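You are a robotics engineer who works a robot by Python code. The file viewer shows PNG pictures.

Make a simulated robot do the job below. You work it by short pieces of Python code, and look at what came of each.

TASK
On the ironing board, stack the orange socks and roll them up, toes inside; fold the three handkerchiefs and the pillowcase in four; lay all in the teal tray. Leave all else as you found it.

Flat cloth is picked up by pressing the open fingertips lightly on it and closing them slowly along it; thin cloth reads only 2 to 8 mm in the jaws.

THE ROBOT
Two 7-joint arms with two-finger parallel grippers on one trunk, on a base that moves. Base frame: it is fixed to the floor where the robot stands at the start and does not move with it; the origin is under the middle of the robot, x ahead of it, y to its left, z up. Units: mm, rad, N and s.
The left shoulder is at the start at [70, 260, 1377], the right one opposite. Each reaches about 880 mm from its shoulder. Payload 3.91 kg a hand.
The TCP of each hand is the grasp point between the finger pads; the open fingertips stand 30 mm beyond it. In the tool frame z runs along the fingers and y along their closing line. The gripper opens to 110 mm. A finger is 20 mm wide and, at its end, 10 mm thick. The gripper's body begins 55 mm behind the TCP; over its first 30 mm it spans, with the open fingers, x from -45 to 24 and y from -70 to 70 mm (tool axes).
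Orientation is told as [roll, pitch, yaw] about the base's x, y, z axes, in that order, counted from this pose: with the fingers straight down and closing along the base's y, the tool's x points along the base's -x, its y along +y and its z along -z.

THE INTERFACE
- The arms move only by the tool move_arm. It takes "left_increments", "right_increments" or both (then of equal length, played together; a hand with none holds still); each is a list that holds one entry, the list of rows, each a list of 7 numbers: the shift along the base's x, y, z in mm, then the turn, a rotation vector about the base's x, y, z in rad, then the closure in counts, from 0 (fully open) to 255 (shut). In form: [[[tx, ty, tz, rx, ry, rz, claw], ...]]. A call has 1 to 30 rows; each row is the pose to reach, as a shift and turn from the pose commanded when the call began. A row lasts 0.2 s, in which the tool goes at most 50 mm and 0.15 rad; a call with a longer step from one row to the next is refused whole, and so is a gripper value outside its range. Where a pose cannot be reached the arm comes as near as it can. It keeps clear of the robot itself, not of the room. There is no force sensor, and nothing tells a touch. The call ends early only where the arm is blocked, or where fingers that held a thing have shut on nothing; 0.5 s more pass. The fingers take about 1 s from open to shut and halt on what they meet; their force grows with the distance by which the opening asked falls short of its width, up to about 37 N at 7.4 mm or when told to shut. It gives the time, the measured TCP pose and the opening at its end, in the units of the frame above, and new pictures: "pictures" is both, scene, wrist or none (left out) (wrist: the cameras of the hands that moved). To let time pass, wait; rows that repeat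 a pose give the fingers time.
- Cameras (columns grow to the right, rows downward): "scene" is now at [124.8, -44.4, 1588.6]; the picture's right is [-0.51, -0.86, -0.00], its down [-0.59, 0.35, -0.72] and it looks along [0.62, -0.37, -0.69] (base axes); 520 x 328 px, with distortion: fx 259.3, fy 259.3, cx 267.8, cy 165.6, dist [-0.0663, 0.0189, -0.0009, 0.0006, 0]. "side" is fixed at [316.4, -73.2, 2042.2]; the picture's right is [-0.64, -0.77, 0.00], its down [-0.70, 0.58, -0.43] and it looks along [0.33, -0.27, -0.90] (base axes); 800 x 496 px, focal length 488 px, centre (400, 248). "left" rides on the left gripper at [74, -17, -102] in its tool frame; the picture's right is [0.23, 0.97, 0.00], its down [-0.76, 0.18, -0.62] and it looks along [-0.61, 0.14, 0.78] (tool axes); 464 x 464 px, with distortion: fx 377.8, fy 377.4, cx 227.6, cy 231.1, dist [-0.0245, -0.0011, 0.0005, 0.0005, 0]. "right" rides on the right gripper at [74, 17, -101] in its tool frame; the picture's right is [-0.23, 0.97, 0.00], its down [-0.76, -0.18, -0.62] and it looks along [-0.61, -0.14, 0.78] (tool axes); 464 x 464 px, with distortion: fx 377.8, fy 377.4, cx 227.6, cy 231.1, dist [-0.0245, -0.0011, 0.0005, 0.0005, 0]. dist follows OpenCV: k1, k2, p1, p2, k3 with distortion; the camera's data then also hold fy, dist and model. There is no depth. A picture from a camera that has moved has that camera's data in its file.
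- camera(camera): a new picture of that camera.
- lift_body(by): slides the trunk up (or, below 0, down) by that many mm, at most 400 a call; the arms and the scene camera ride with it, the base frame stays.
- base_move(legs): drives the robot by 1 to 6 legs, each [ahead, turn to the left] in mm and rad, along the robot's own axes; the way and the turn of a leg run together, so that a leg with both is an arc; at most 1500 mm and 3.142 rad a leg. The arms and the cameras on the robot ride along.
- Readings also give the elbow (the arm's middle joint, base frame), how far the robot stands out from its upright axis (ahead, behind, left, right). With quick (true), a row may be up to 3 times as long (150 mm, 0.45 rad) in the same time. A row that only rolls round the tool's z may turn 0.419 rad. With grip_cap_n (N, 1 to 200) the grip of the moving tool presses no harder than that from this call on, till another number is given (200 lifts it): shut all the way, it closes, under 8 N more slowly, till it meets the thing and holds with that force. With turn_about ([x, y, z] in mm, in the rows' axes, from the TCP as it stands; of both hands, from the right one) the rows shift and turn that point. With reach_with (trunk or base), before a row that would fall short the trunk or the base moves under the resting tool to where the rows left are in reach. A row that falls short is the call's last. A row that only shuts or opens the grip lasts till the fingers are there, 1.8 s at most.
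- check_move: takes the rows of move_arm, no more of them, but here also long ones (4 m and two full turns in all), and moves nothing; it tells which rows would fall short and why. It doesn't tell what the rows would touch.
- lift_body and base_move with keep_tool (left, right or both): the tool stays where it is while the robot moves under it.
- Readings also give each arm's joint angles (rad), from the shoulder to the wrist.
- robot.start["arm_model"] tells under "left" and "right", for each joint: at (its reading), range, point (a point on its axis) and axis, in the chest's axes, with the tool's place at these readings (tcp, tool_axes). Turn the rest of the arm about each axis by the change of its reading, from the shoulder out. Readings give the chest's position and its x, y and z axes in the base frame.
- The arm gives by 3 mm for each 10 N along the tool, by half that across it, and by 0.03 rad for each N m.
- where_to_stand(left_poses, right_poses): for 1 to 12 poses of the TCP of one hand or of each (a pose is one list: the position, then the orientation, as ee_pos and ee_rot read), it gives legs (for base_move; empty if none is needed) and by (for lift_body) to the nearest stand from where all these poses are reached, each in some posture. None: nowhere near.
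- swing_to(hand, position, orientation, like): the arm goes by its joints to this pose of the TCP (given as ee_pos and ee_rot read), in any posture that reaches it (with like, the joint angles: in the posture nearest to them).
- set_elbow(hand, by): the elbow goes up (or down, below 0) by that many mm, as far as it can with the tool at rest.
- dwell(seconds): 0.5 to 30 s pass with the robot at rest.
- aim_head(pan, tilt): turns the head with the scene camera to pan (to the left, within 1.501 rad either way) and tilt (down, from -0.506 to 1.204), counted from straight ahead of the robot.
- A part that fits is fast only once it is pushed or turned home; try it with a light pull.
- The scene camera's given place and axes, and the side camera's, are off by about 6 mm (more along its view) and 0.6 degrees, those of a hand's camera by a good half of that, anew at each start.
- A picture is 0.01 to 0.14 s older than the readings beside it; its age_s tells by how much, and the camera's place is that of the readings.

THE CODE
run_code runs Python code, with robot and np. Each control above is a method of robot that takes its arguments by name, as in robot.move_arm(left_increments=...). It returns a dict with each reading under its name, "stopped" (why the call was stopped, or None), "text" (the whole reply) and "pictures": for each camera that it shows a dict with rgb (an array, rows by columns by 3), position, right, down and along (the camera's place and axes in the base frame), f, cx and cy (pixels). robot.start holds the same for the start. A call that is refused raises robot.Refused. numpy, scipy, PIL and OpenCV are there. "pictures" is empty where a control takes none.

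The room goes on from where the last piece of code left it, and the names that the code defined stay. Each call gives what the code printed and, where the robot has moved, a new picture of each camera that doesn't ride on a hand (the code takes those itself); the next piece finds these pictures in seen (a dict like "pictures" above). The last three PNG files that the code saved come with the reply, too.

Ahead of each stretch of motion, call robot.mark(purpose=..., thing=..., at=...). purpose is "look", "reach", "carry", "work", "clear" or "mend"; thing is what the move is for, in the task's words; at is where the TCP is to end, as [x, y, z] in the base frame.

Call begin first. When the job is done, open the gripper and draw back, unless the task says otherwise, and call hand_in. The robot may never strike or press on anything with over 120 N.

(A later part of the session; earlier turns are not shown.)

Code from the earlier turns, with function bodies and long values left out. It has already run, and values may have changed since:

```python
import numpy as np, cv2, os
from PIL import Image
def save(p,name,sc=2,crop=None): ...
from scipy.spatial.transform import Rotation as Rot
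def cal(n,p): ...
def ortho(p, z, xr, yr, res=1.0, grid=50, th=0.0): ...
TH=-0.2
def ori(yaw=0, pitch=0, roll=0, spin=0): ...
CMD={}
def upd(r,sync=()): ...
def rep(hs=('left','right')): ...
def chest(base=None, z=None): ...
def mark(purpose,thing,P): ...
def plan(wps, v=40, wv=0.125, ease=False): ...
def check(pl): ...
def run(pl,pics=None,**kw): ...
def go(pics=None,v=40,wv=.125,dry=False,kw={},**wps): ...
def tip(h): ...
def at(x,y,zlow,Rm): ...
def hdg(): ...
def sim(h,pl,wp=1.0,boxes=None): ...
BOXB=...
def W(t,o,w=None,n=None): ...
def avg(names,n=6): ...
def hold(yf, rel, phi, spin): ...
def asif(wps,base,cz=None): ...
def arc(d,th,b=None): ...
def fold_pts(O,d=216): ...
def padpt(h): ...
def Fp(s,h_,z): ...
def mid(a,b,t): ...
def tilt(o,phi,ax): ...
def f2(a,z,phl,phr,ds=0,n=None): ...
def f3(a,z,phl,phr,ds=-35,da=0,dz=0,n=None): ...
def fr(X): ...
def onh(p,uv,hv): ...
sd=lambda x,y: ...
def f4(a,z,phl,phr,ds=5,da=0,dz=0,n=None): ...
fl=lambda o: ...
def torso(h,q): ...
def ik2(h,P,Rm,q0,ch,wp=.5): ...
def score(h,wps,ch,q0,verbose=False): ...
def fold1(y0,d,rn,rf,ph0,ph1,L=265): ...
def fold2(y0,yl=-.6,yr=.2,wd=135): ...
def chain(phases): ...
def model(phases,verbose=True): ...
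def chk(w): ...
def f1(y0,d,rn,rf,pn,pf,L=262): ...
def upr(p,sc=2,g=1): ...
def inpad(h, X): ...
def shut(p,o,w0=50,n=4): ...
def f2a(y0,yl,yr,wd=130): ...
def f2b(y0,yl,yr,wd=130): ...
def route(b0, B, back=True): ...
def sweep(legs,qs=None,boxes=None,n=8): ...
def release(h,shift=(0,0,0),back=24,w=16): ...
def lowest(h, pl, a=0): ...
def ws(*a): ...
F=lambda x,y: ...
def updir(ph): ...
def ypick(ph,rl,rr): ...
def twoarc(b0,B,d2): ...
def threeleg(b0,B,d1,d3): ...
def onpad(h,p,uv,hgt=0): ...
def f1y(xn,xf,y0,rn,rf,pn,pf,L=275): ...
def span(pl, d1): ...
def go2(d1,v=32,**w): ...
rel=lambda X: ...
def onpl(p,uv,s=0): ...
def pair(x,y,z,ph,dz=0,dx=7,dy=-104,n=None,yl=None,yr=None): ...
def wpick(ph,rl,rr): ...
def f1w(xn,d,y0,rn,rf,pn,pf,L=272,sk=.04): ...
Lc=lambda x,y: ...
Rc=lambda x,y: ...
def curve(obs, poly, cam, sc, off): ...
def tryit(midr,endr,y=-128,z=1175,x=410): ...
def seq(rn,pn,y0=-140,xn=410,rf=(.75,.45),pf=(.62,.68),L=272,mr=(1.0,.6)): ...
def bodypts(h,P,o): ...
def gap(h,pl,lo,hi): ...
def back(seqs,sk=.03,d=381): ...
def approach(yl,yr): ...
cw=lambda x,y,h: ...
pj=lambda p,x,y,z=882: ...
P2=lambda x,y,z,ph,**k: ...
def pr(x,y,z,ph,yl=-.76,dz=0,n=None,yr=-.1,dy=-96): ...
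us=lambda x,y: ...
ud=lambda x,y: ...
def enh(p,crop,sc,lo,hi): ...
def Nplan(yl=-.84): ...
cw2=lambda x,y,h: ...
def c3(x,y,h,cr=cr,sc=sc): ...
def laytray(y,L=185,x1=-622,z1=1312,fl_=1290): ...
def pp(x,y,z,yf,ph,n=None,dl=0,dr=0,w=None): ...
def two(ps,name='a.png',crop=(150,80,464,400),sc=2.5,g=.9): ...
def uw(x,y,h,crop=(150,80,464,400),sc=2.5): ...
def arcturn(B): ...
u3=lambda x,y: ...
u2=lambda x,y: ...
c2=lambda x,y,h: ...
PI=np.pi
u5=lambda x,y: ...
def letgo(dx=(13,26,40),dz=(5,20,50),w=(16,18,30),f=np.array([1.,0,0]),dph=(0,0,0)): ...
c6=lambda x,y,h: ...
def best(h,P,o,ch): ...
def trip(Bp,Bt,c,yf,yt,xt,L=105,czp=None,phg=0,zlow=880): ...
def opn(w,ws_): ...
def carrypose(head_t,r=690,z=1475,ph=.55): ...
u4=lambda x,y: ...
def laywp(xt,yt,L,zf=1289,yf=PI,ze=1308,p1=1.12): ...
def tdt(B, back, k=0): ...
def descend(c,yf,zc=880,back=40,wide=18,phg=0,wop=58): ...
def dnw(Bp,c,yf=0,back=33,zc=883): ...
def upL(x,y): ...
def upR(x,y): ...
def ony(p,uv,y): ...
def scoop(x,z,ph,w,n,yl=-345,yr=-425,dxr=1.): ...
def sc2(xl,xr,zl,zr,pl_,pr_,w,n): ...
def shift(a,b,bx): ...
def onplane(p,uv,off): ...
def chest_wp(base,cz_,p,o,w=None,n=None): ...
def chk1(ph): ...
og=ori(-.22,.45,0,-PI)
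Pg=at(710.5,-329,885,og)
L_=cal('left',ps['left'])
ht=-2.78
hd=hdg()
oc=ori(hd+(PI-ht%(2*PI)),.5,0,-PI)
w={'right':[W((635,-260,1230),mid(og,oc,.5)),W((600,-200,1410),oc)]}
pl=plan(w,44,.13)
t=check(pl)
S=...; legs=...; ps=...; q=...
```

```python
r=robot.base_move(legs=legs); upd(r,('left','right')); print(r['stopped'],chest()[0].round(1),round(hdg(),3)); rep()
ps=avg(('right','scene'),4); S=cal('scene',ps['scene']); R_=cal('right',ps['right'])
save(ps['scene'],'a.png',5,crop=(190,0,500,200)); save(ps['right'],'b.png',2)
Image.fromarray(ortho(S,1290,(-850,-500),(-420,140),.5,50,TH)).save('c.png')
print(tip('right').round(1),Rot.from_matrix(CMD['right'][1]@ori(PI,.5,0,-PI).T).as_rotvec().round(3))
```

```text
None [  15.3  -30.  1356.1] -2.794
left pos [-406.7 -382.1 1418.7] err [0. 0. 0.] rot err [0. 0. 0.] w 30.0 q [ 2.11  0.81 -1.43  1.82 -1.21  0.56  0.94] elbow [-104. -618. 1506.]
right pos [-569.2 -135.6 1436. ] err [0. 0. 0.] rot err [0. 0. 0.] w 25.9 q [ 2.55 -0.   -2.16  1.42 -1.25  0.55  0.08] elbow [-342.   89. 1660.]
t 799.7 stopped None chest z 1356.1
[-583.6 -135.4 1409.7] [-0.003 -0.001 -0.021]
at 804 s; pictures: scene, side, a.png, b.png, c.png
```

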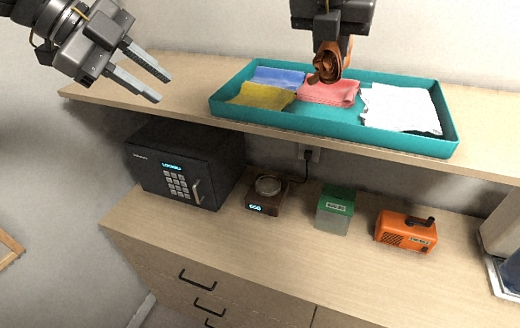

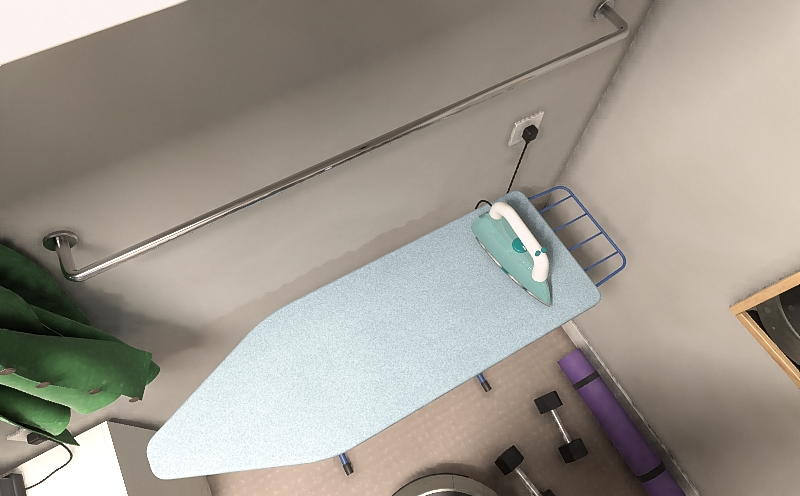

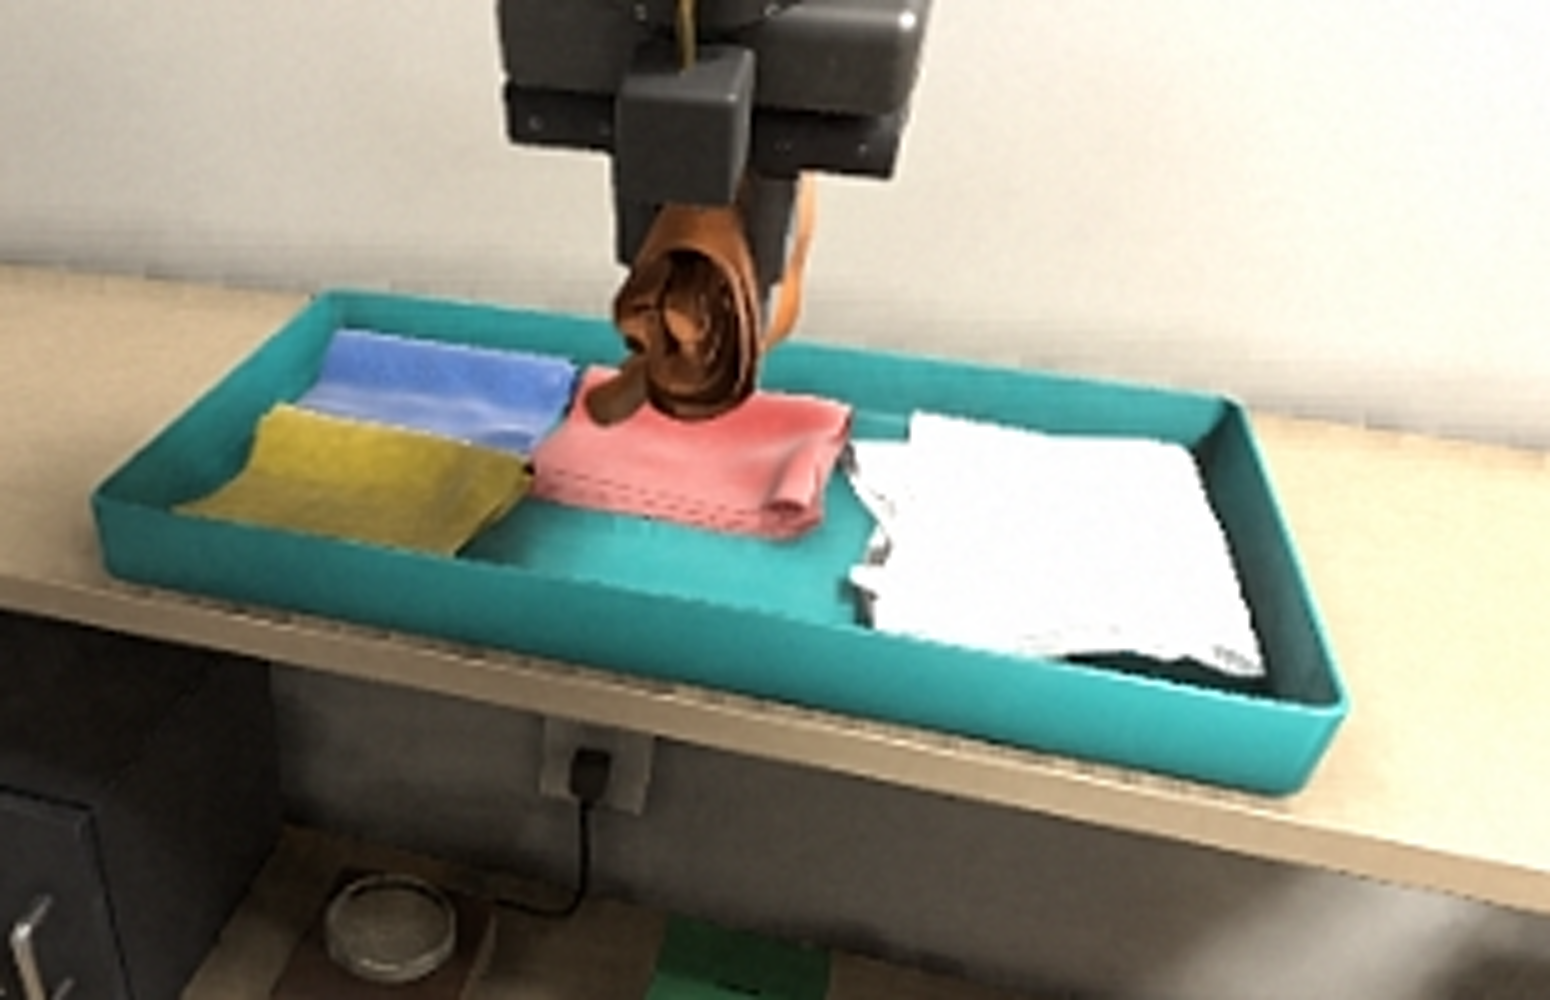

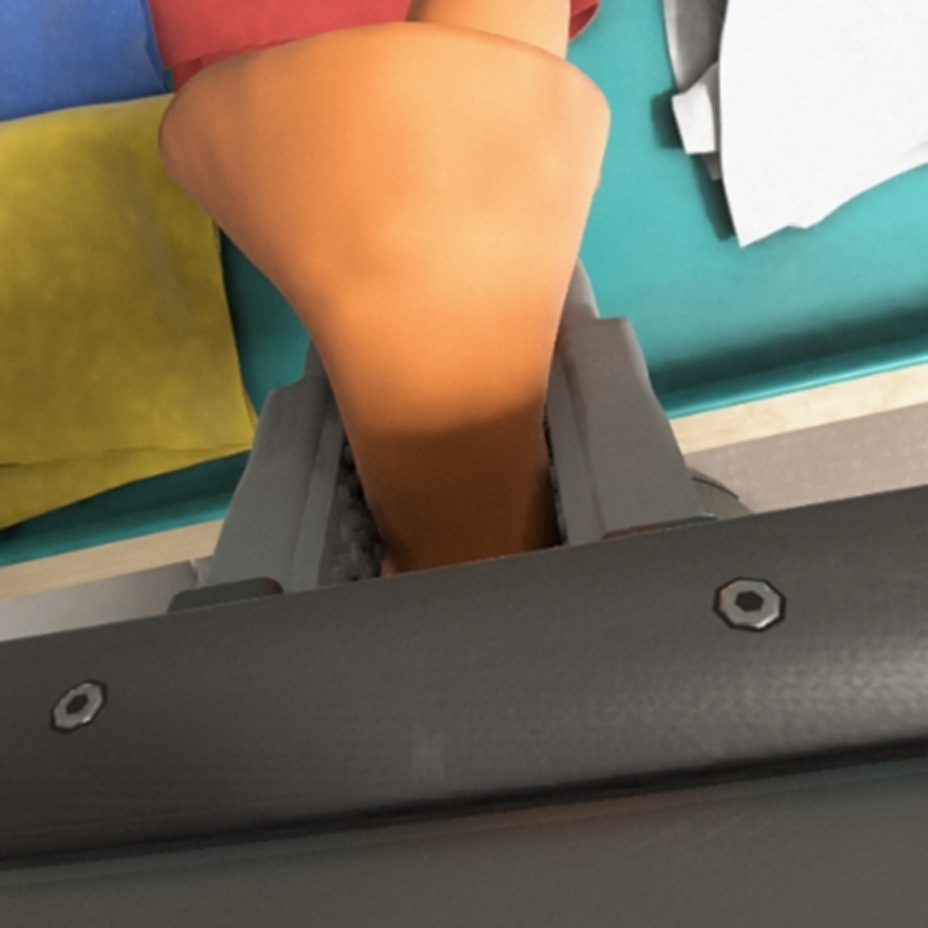

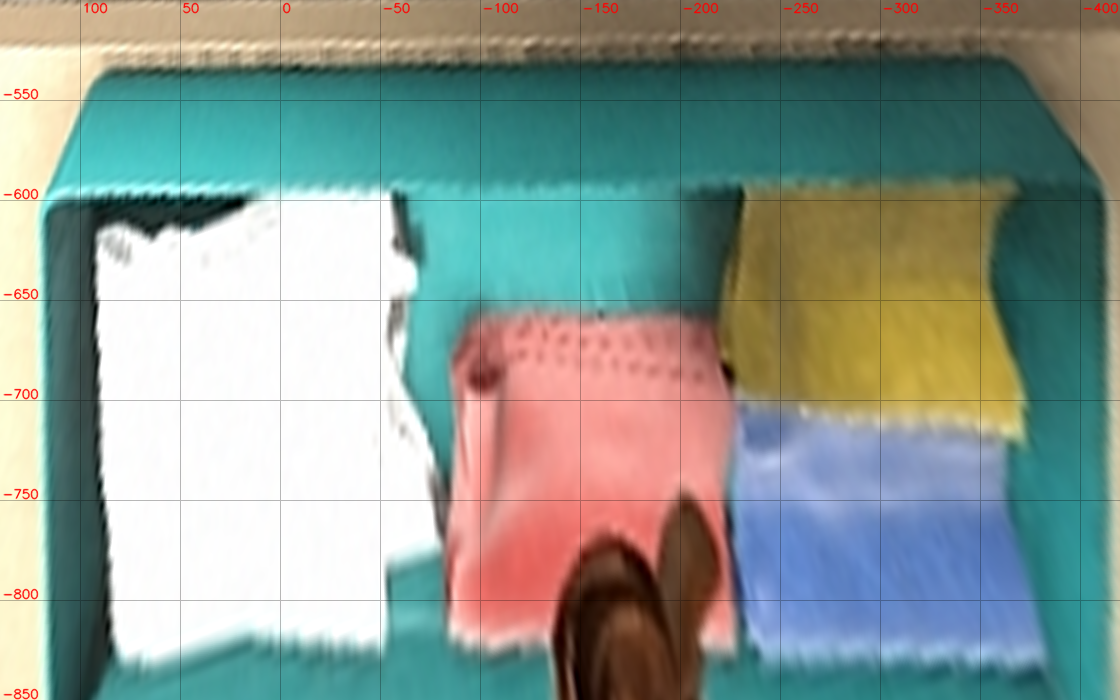

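```python
ot=ori(PI+.03,.45,0,-PI)
w={'right':[(at(-608,-152,1335,ot),ot,26,3),(at(-609,-140,1308,ot),ot,26,2),(at(-609,-128,1295,ot),ot,26,2),(at(-609,-141,1295,ot),ot,84,7)]}
pl=plan(w); t=check(pl); g=gap('right',pl,(-546,-380,1283),(-536,99,1321)); print(t,min(g))
if t=='every row is in reach' and min(g)>15:
    mark('carry','orange socks',w['right'][2][0])
    r=run(pl); rep(('right',))
    ps=avg(('right','scene'),2); S=cal('scene',ps['scene']); R_=cal('right',ps['right'])
    save(ps['scene'],'a.png',8,crop=(240,20,420,150)); save(ps['right'],'b.png',2)
```

```text
every row is in reach 35
right pos [-596.4 -140.6 1326.4] err [-0.4  0.   0. ] rot err [ 0.    -0.001  0.006] w 84.4 q [ 2.35  0.05 -2.18  1.53 -1.13  0.36  0.14] elbow [-401.   88. 1610.]
t 812.1 stopped None chest z 1355.9
at 814 s; pictures: scene, side, a.png, b.png
```

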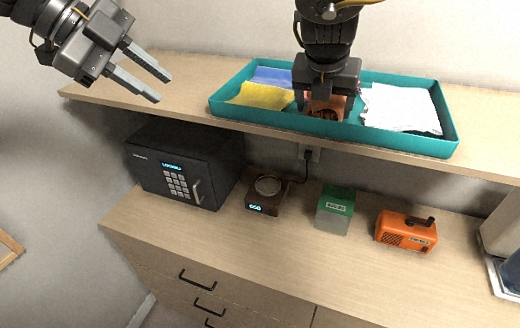

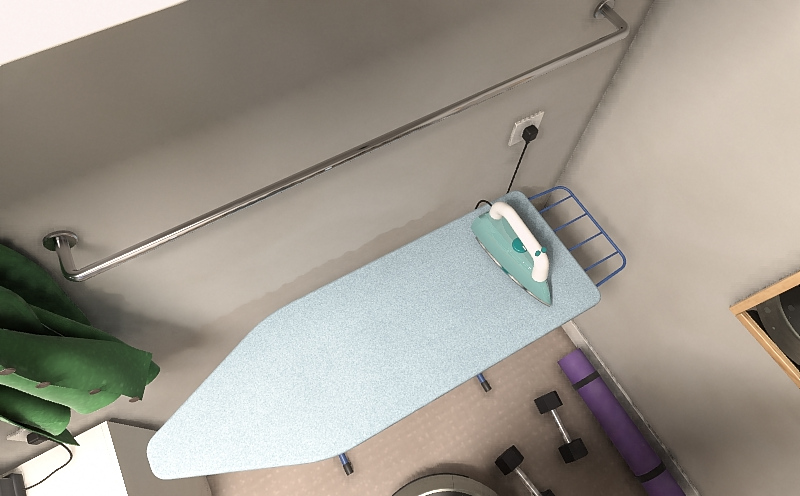

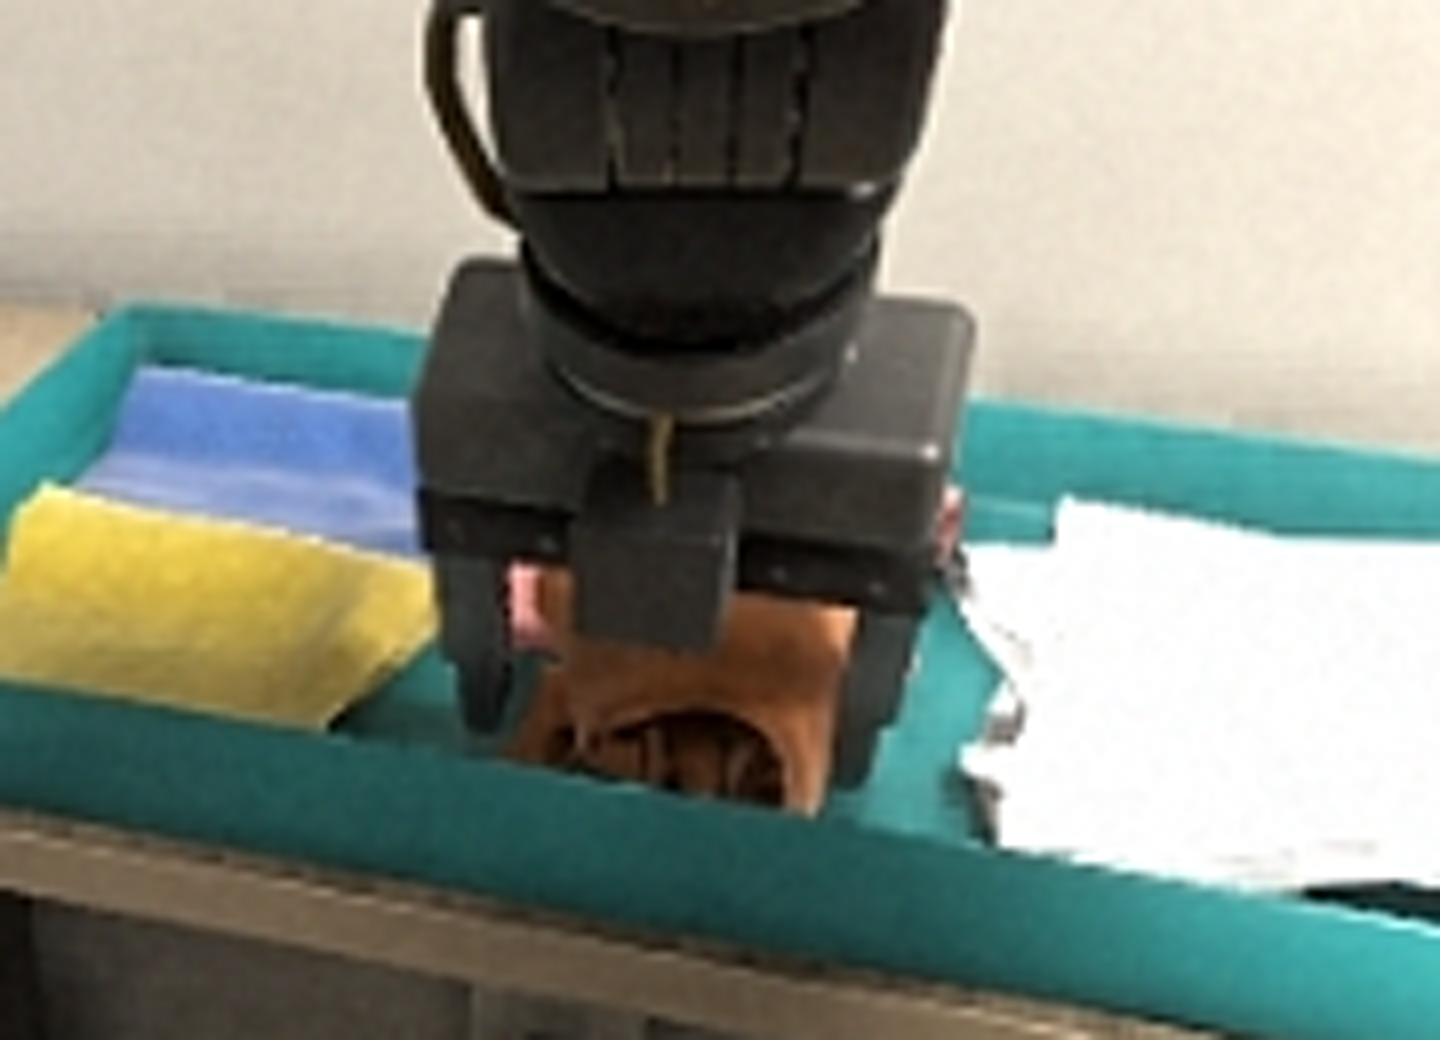

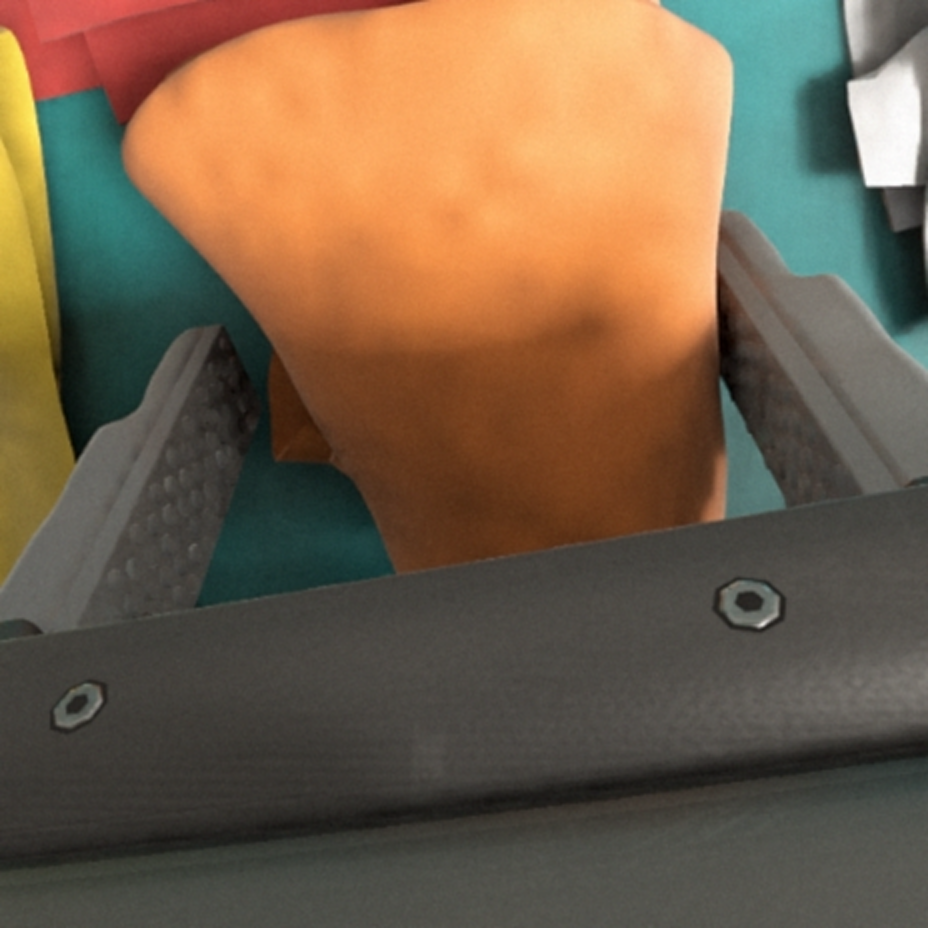

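```python
P0=CMD['right'][0].copy(); oe=ori(PI+.12,.95,0,-PI)
w={'right':[(P0+[0,3,3],ot,100,2),(P0+[10,3,45],ot,104,2),W((-560,-135,1400),mid(ot,oe,.35),108),W((-490,-120,1440),oe,110)]}
pl=plan(w); t=check(pl); g=gap('right',pl,(-546,-380,1283),(-536,99,1321)); print(t,min(g))
if t=='every row is in reach' and min(g)>15:
    mark('clear','orange socks',w['right'][-1][0])
    r=run(pl); rep(('right',))
    ps=avg(('right','scene'),6); S=cal('scene',ps['scene']); R_=cal('right',ps['right'])
    save(ps['scene'],'a.png',5.5,crop=(195,20,475,175)); save(ps['right'],'b.png',3,crop=(0,0,464,330))
    Image.fromarray(ortho(R_,1295,(-830,-520),(-400,120),.45,50,TH)).save('c.png')
```

```text
every row is in reach 36
right pos [-464.1 -116.5 1457.7] err [1.7 0.6 0.2] rot err [-0.002  0.003  0.005] w 108.4 q [ 2.78  0.03 -1.96  2.08 -1.28  0.14  0.55] elbow [-268.  126. 1707.]
t 821.2 stopped None chest z 1356.3
at 821 s; pictures: scene, side, a.png, b.png, c.png
```

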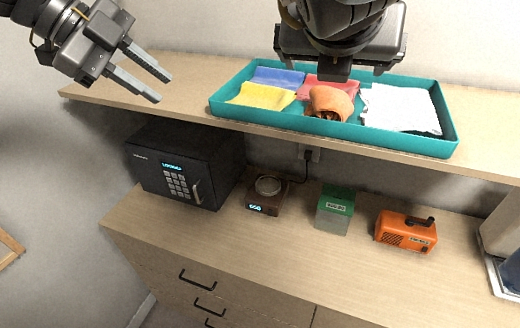

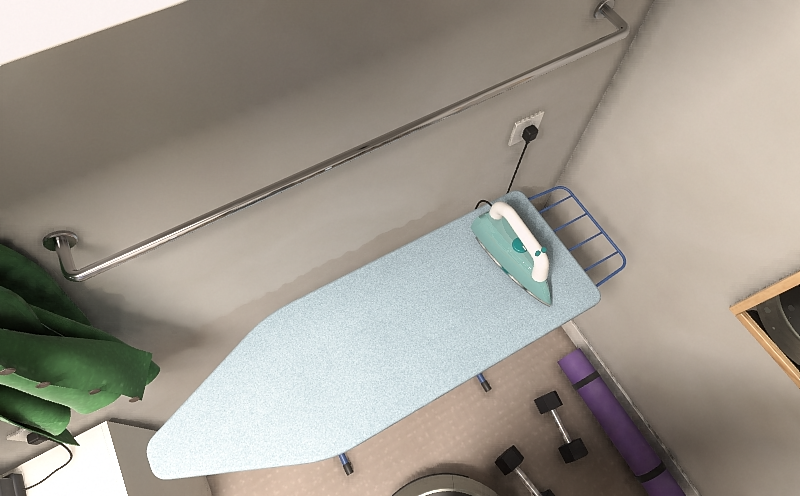

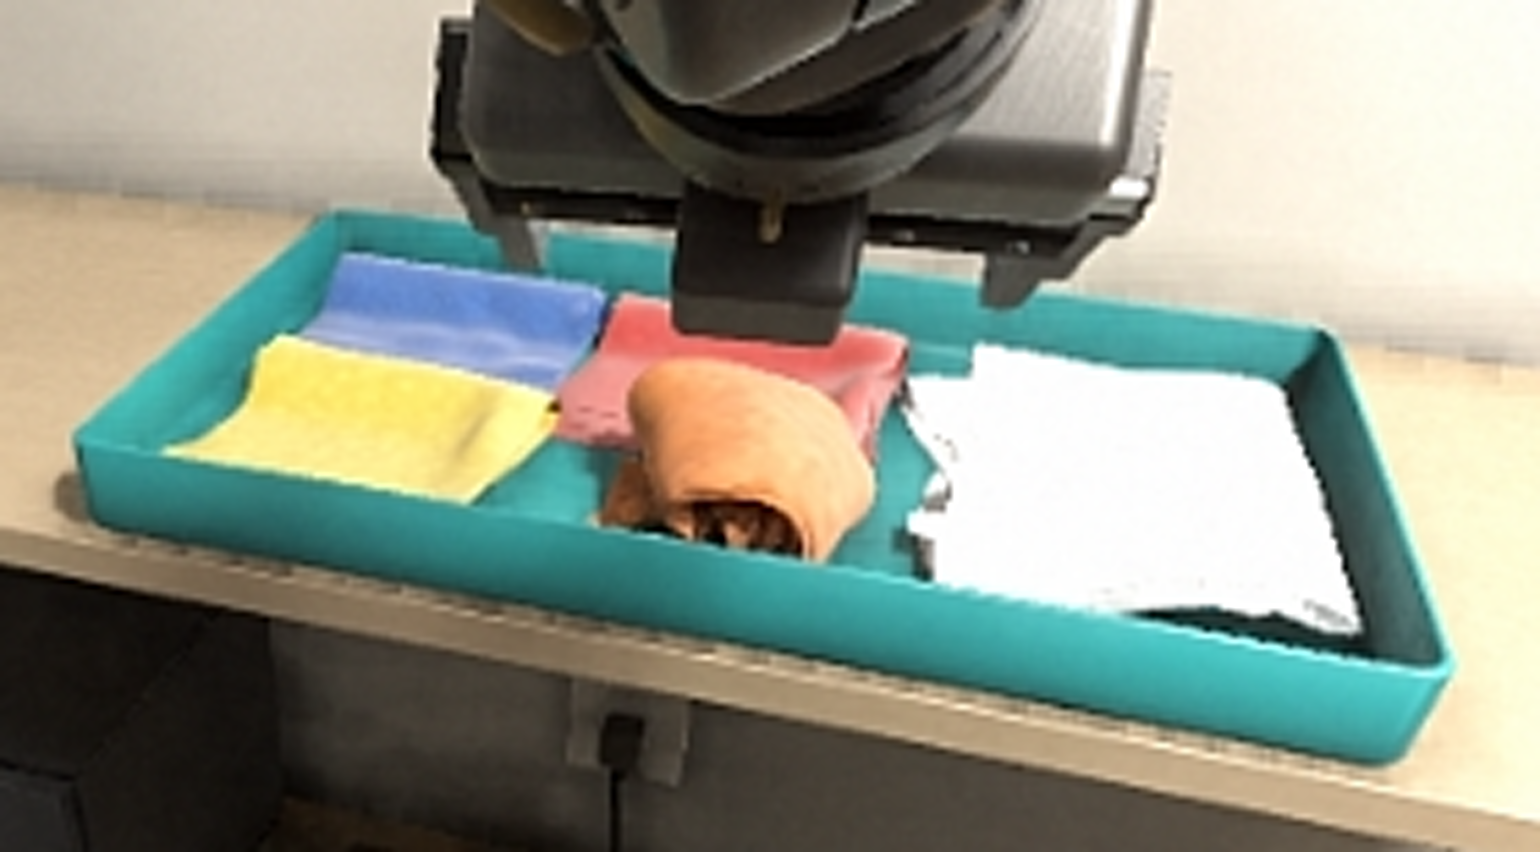

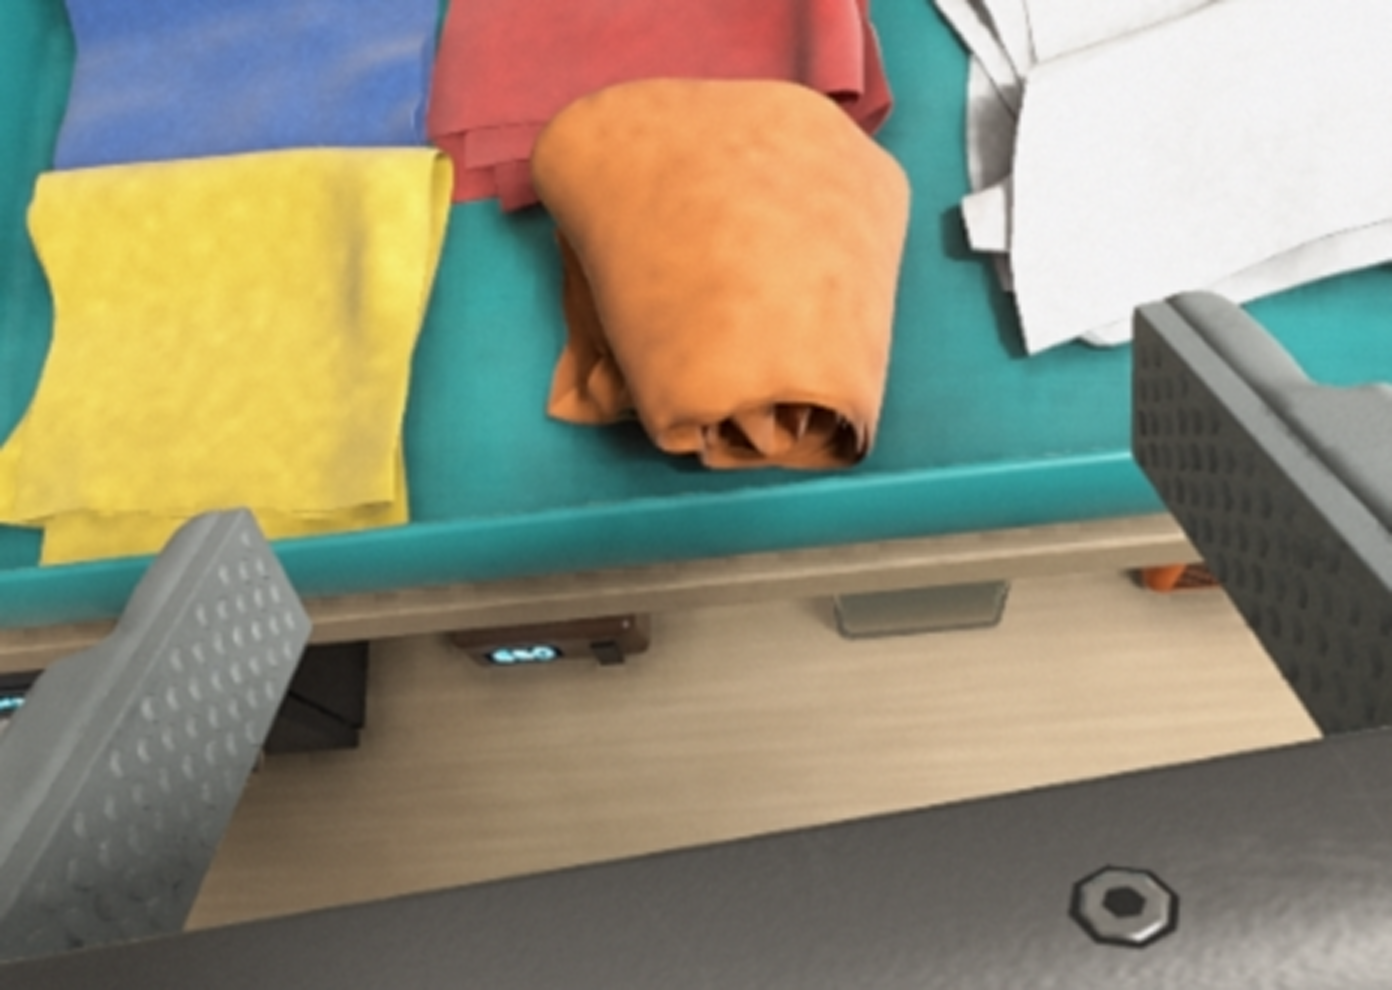

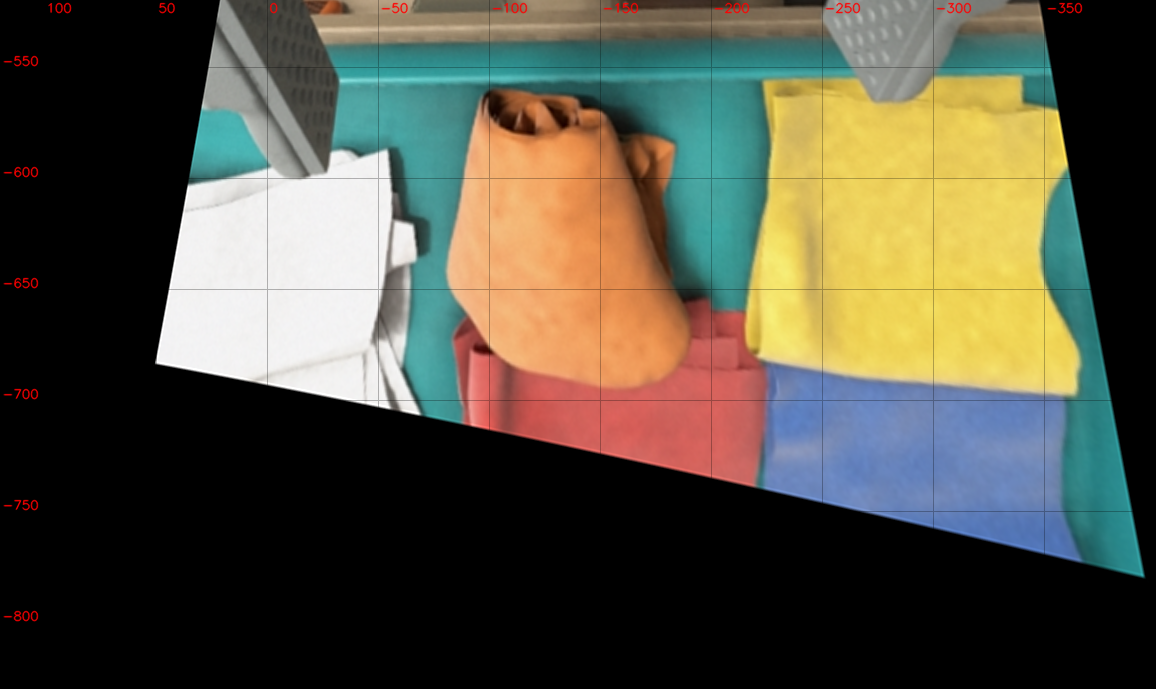

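```python
p0=robot.start['pictures']['side']; pn=avg(('side','right'),4)
save(np.vstack([p0['rgb'],pn['side']['rgb']]),'a.png',1.3)
d=np.abs(pn['right']['rgb'].astype(float)-ps['right']['rgb'])[:170,170:320].mean(); print('change of the roll in the hand picture',round(d,2))
for nm,bx in (('iron',(470,200,555,306)),('near dumbbell',(492,441,528,478)),('far dumbbell',(531,386,590,465)),('mat',(556,346,610,400))):
    try: print(nm,shift(p0['rgb'],pn['side']['rgb'],bx))
    except Exception as e: print(nm,'not comparable')
rep()
```

```text
change of the roll in the hand picture 4.59
iron (array([ 0.09, -0.05]), 0.875)
near dumbbell (array([0.19, 0.09]), 0.879)
far dumbbell (array([0.04, 0.02]), 0.944)
mat (array([-0.01, -0.04]), 0.975)
left pos [-405.3 -382.6 1419.1] err [ 1.4 -0.5  0.4] rot err [ 0.001 -0.     0.   ] w 30.0 q [ 2.11  0.81 -1.43  1.82 -1.21  0.56  0.94] elbow [-103. -618. 1506.]
right pos [-464.1 -116.5 1457.7] err [1.7 0.6 0.2] rot err [-0.002  0.003  0.005] w 108.4 q [ 2.78  0.03 -1.96  2.08 -1.28  0.14  0.55] elbow [-268.  126. 1707.]
t 821.2 stopped None chest z 1356.3
at 821 s; pictures: a.png
```

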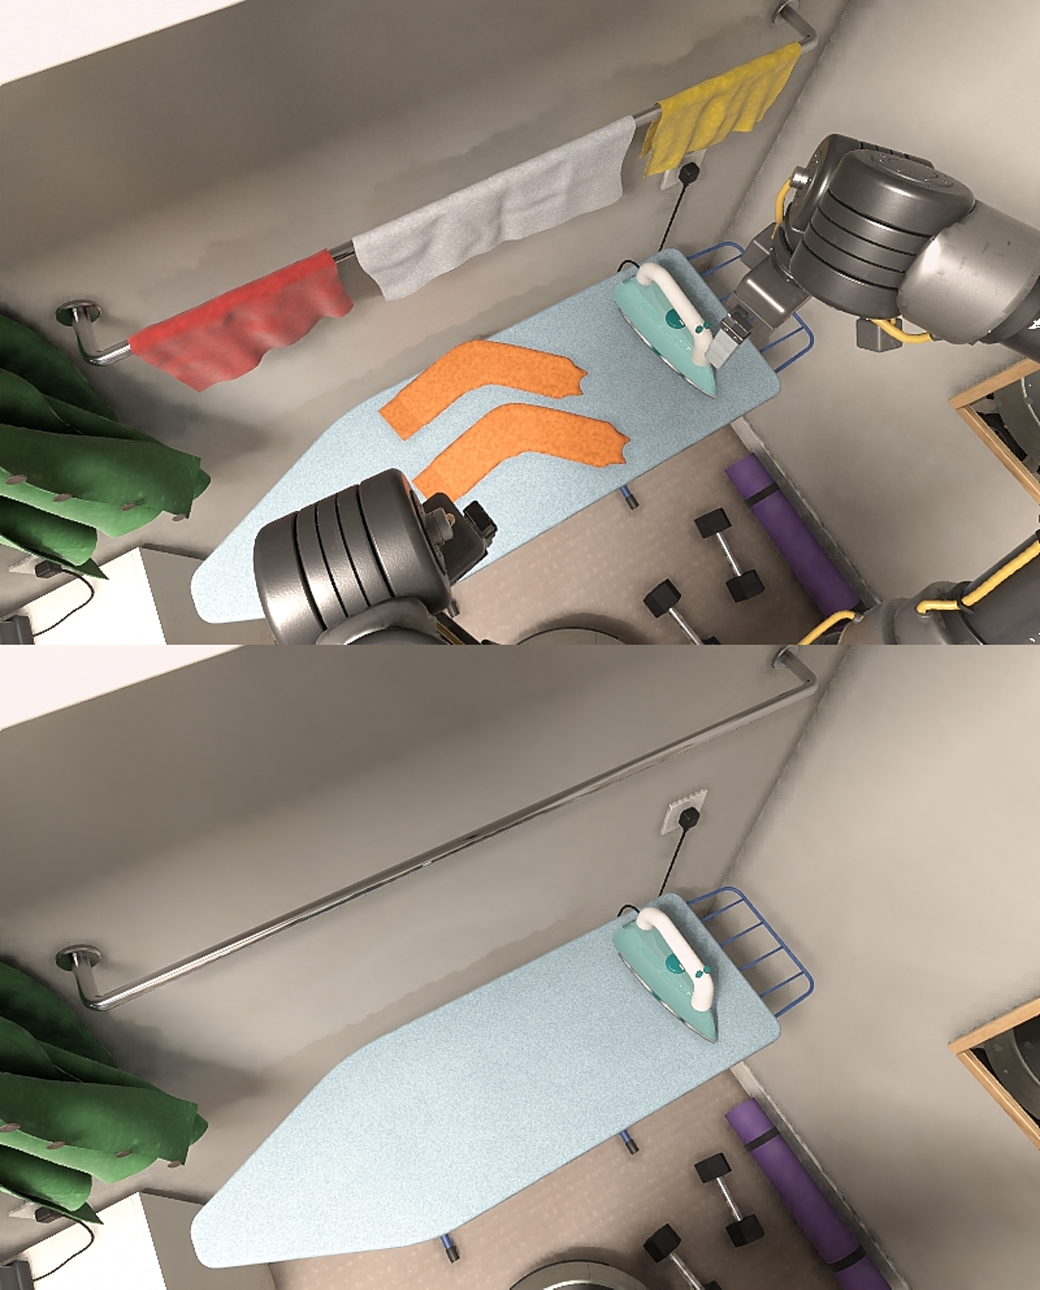

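```python
pn=avg(('right','scene'),6)
print(shift(ps['right']['rgb'],pn['right']['rgb'],(170,15,315,165)), ps['right']['rgb'].mean().round(1), pn['right']['rgb'].mean().round(1))
save(np.hstack([ps['right']['rgb'][:200,120:360],pn['right']['rgb'][:200,120:360]]),'a.png',3.2)
```

```text
(array([-0.01,  0.01]), 1.0) 121.5 121.8
at 821 s; pictures: a.png
```

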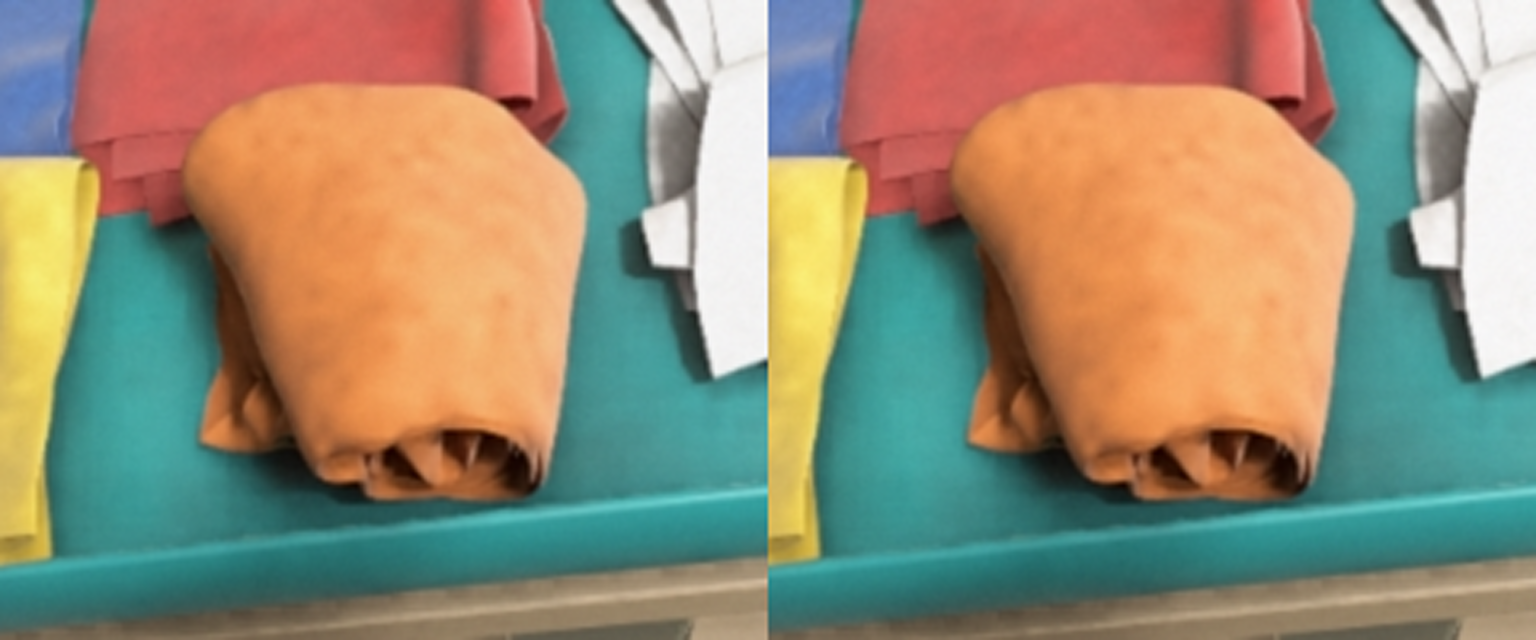

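Request:
hand_in()

```text
Handed in.
```

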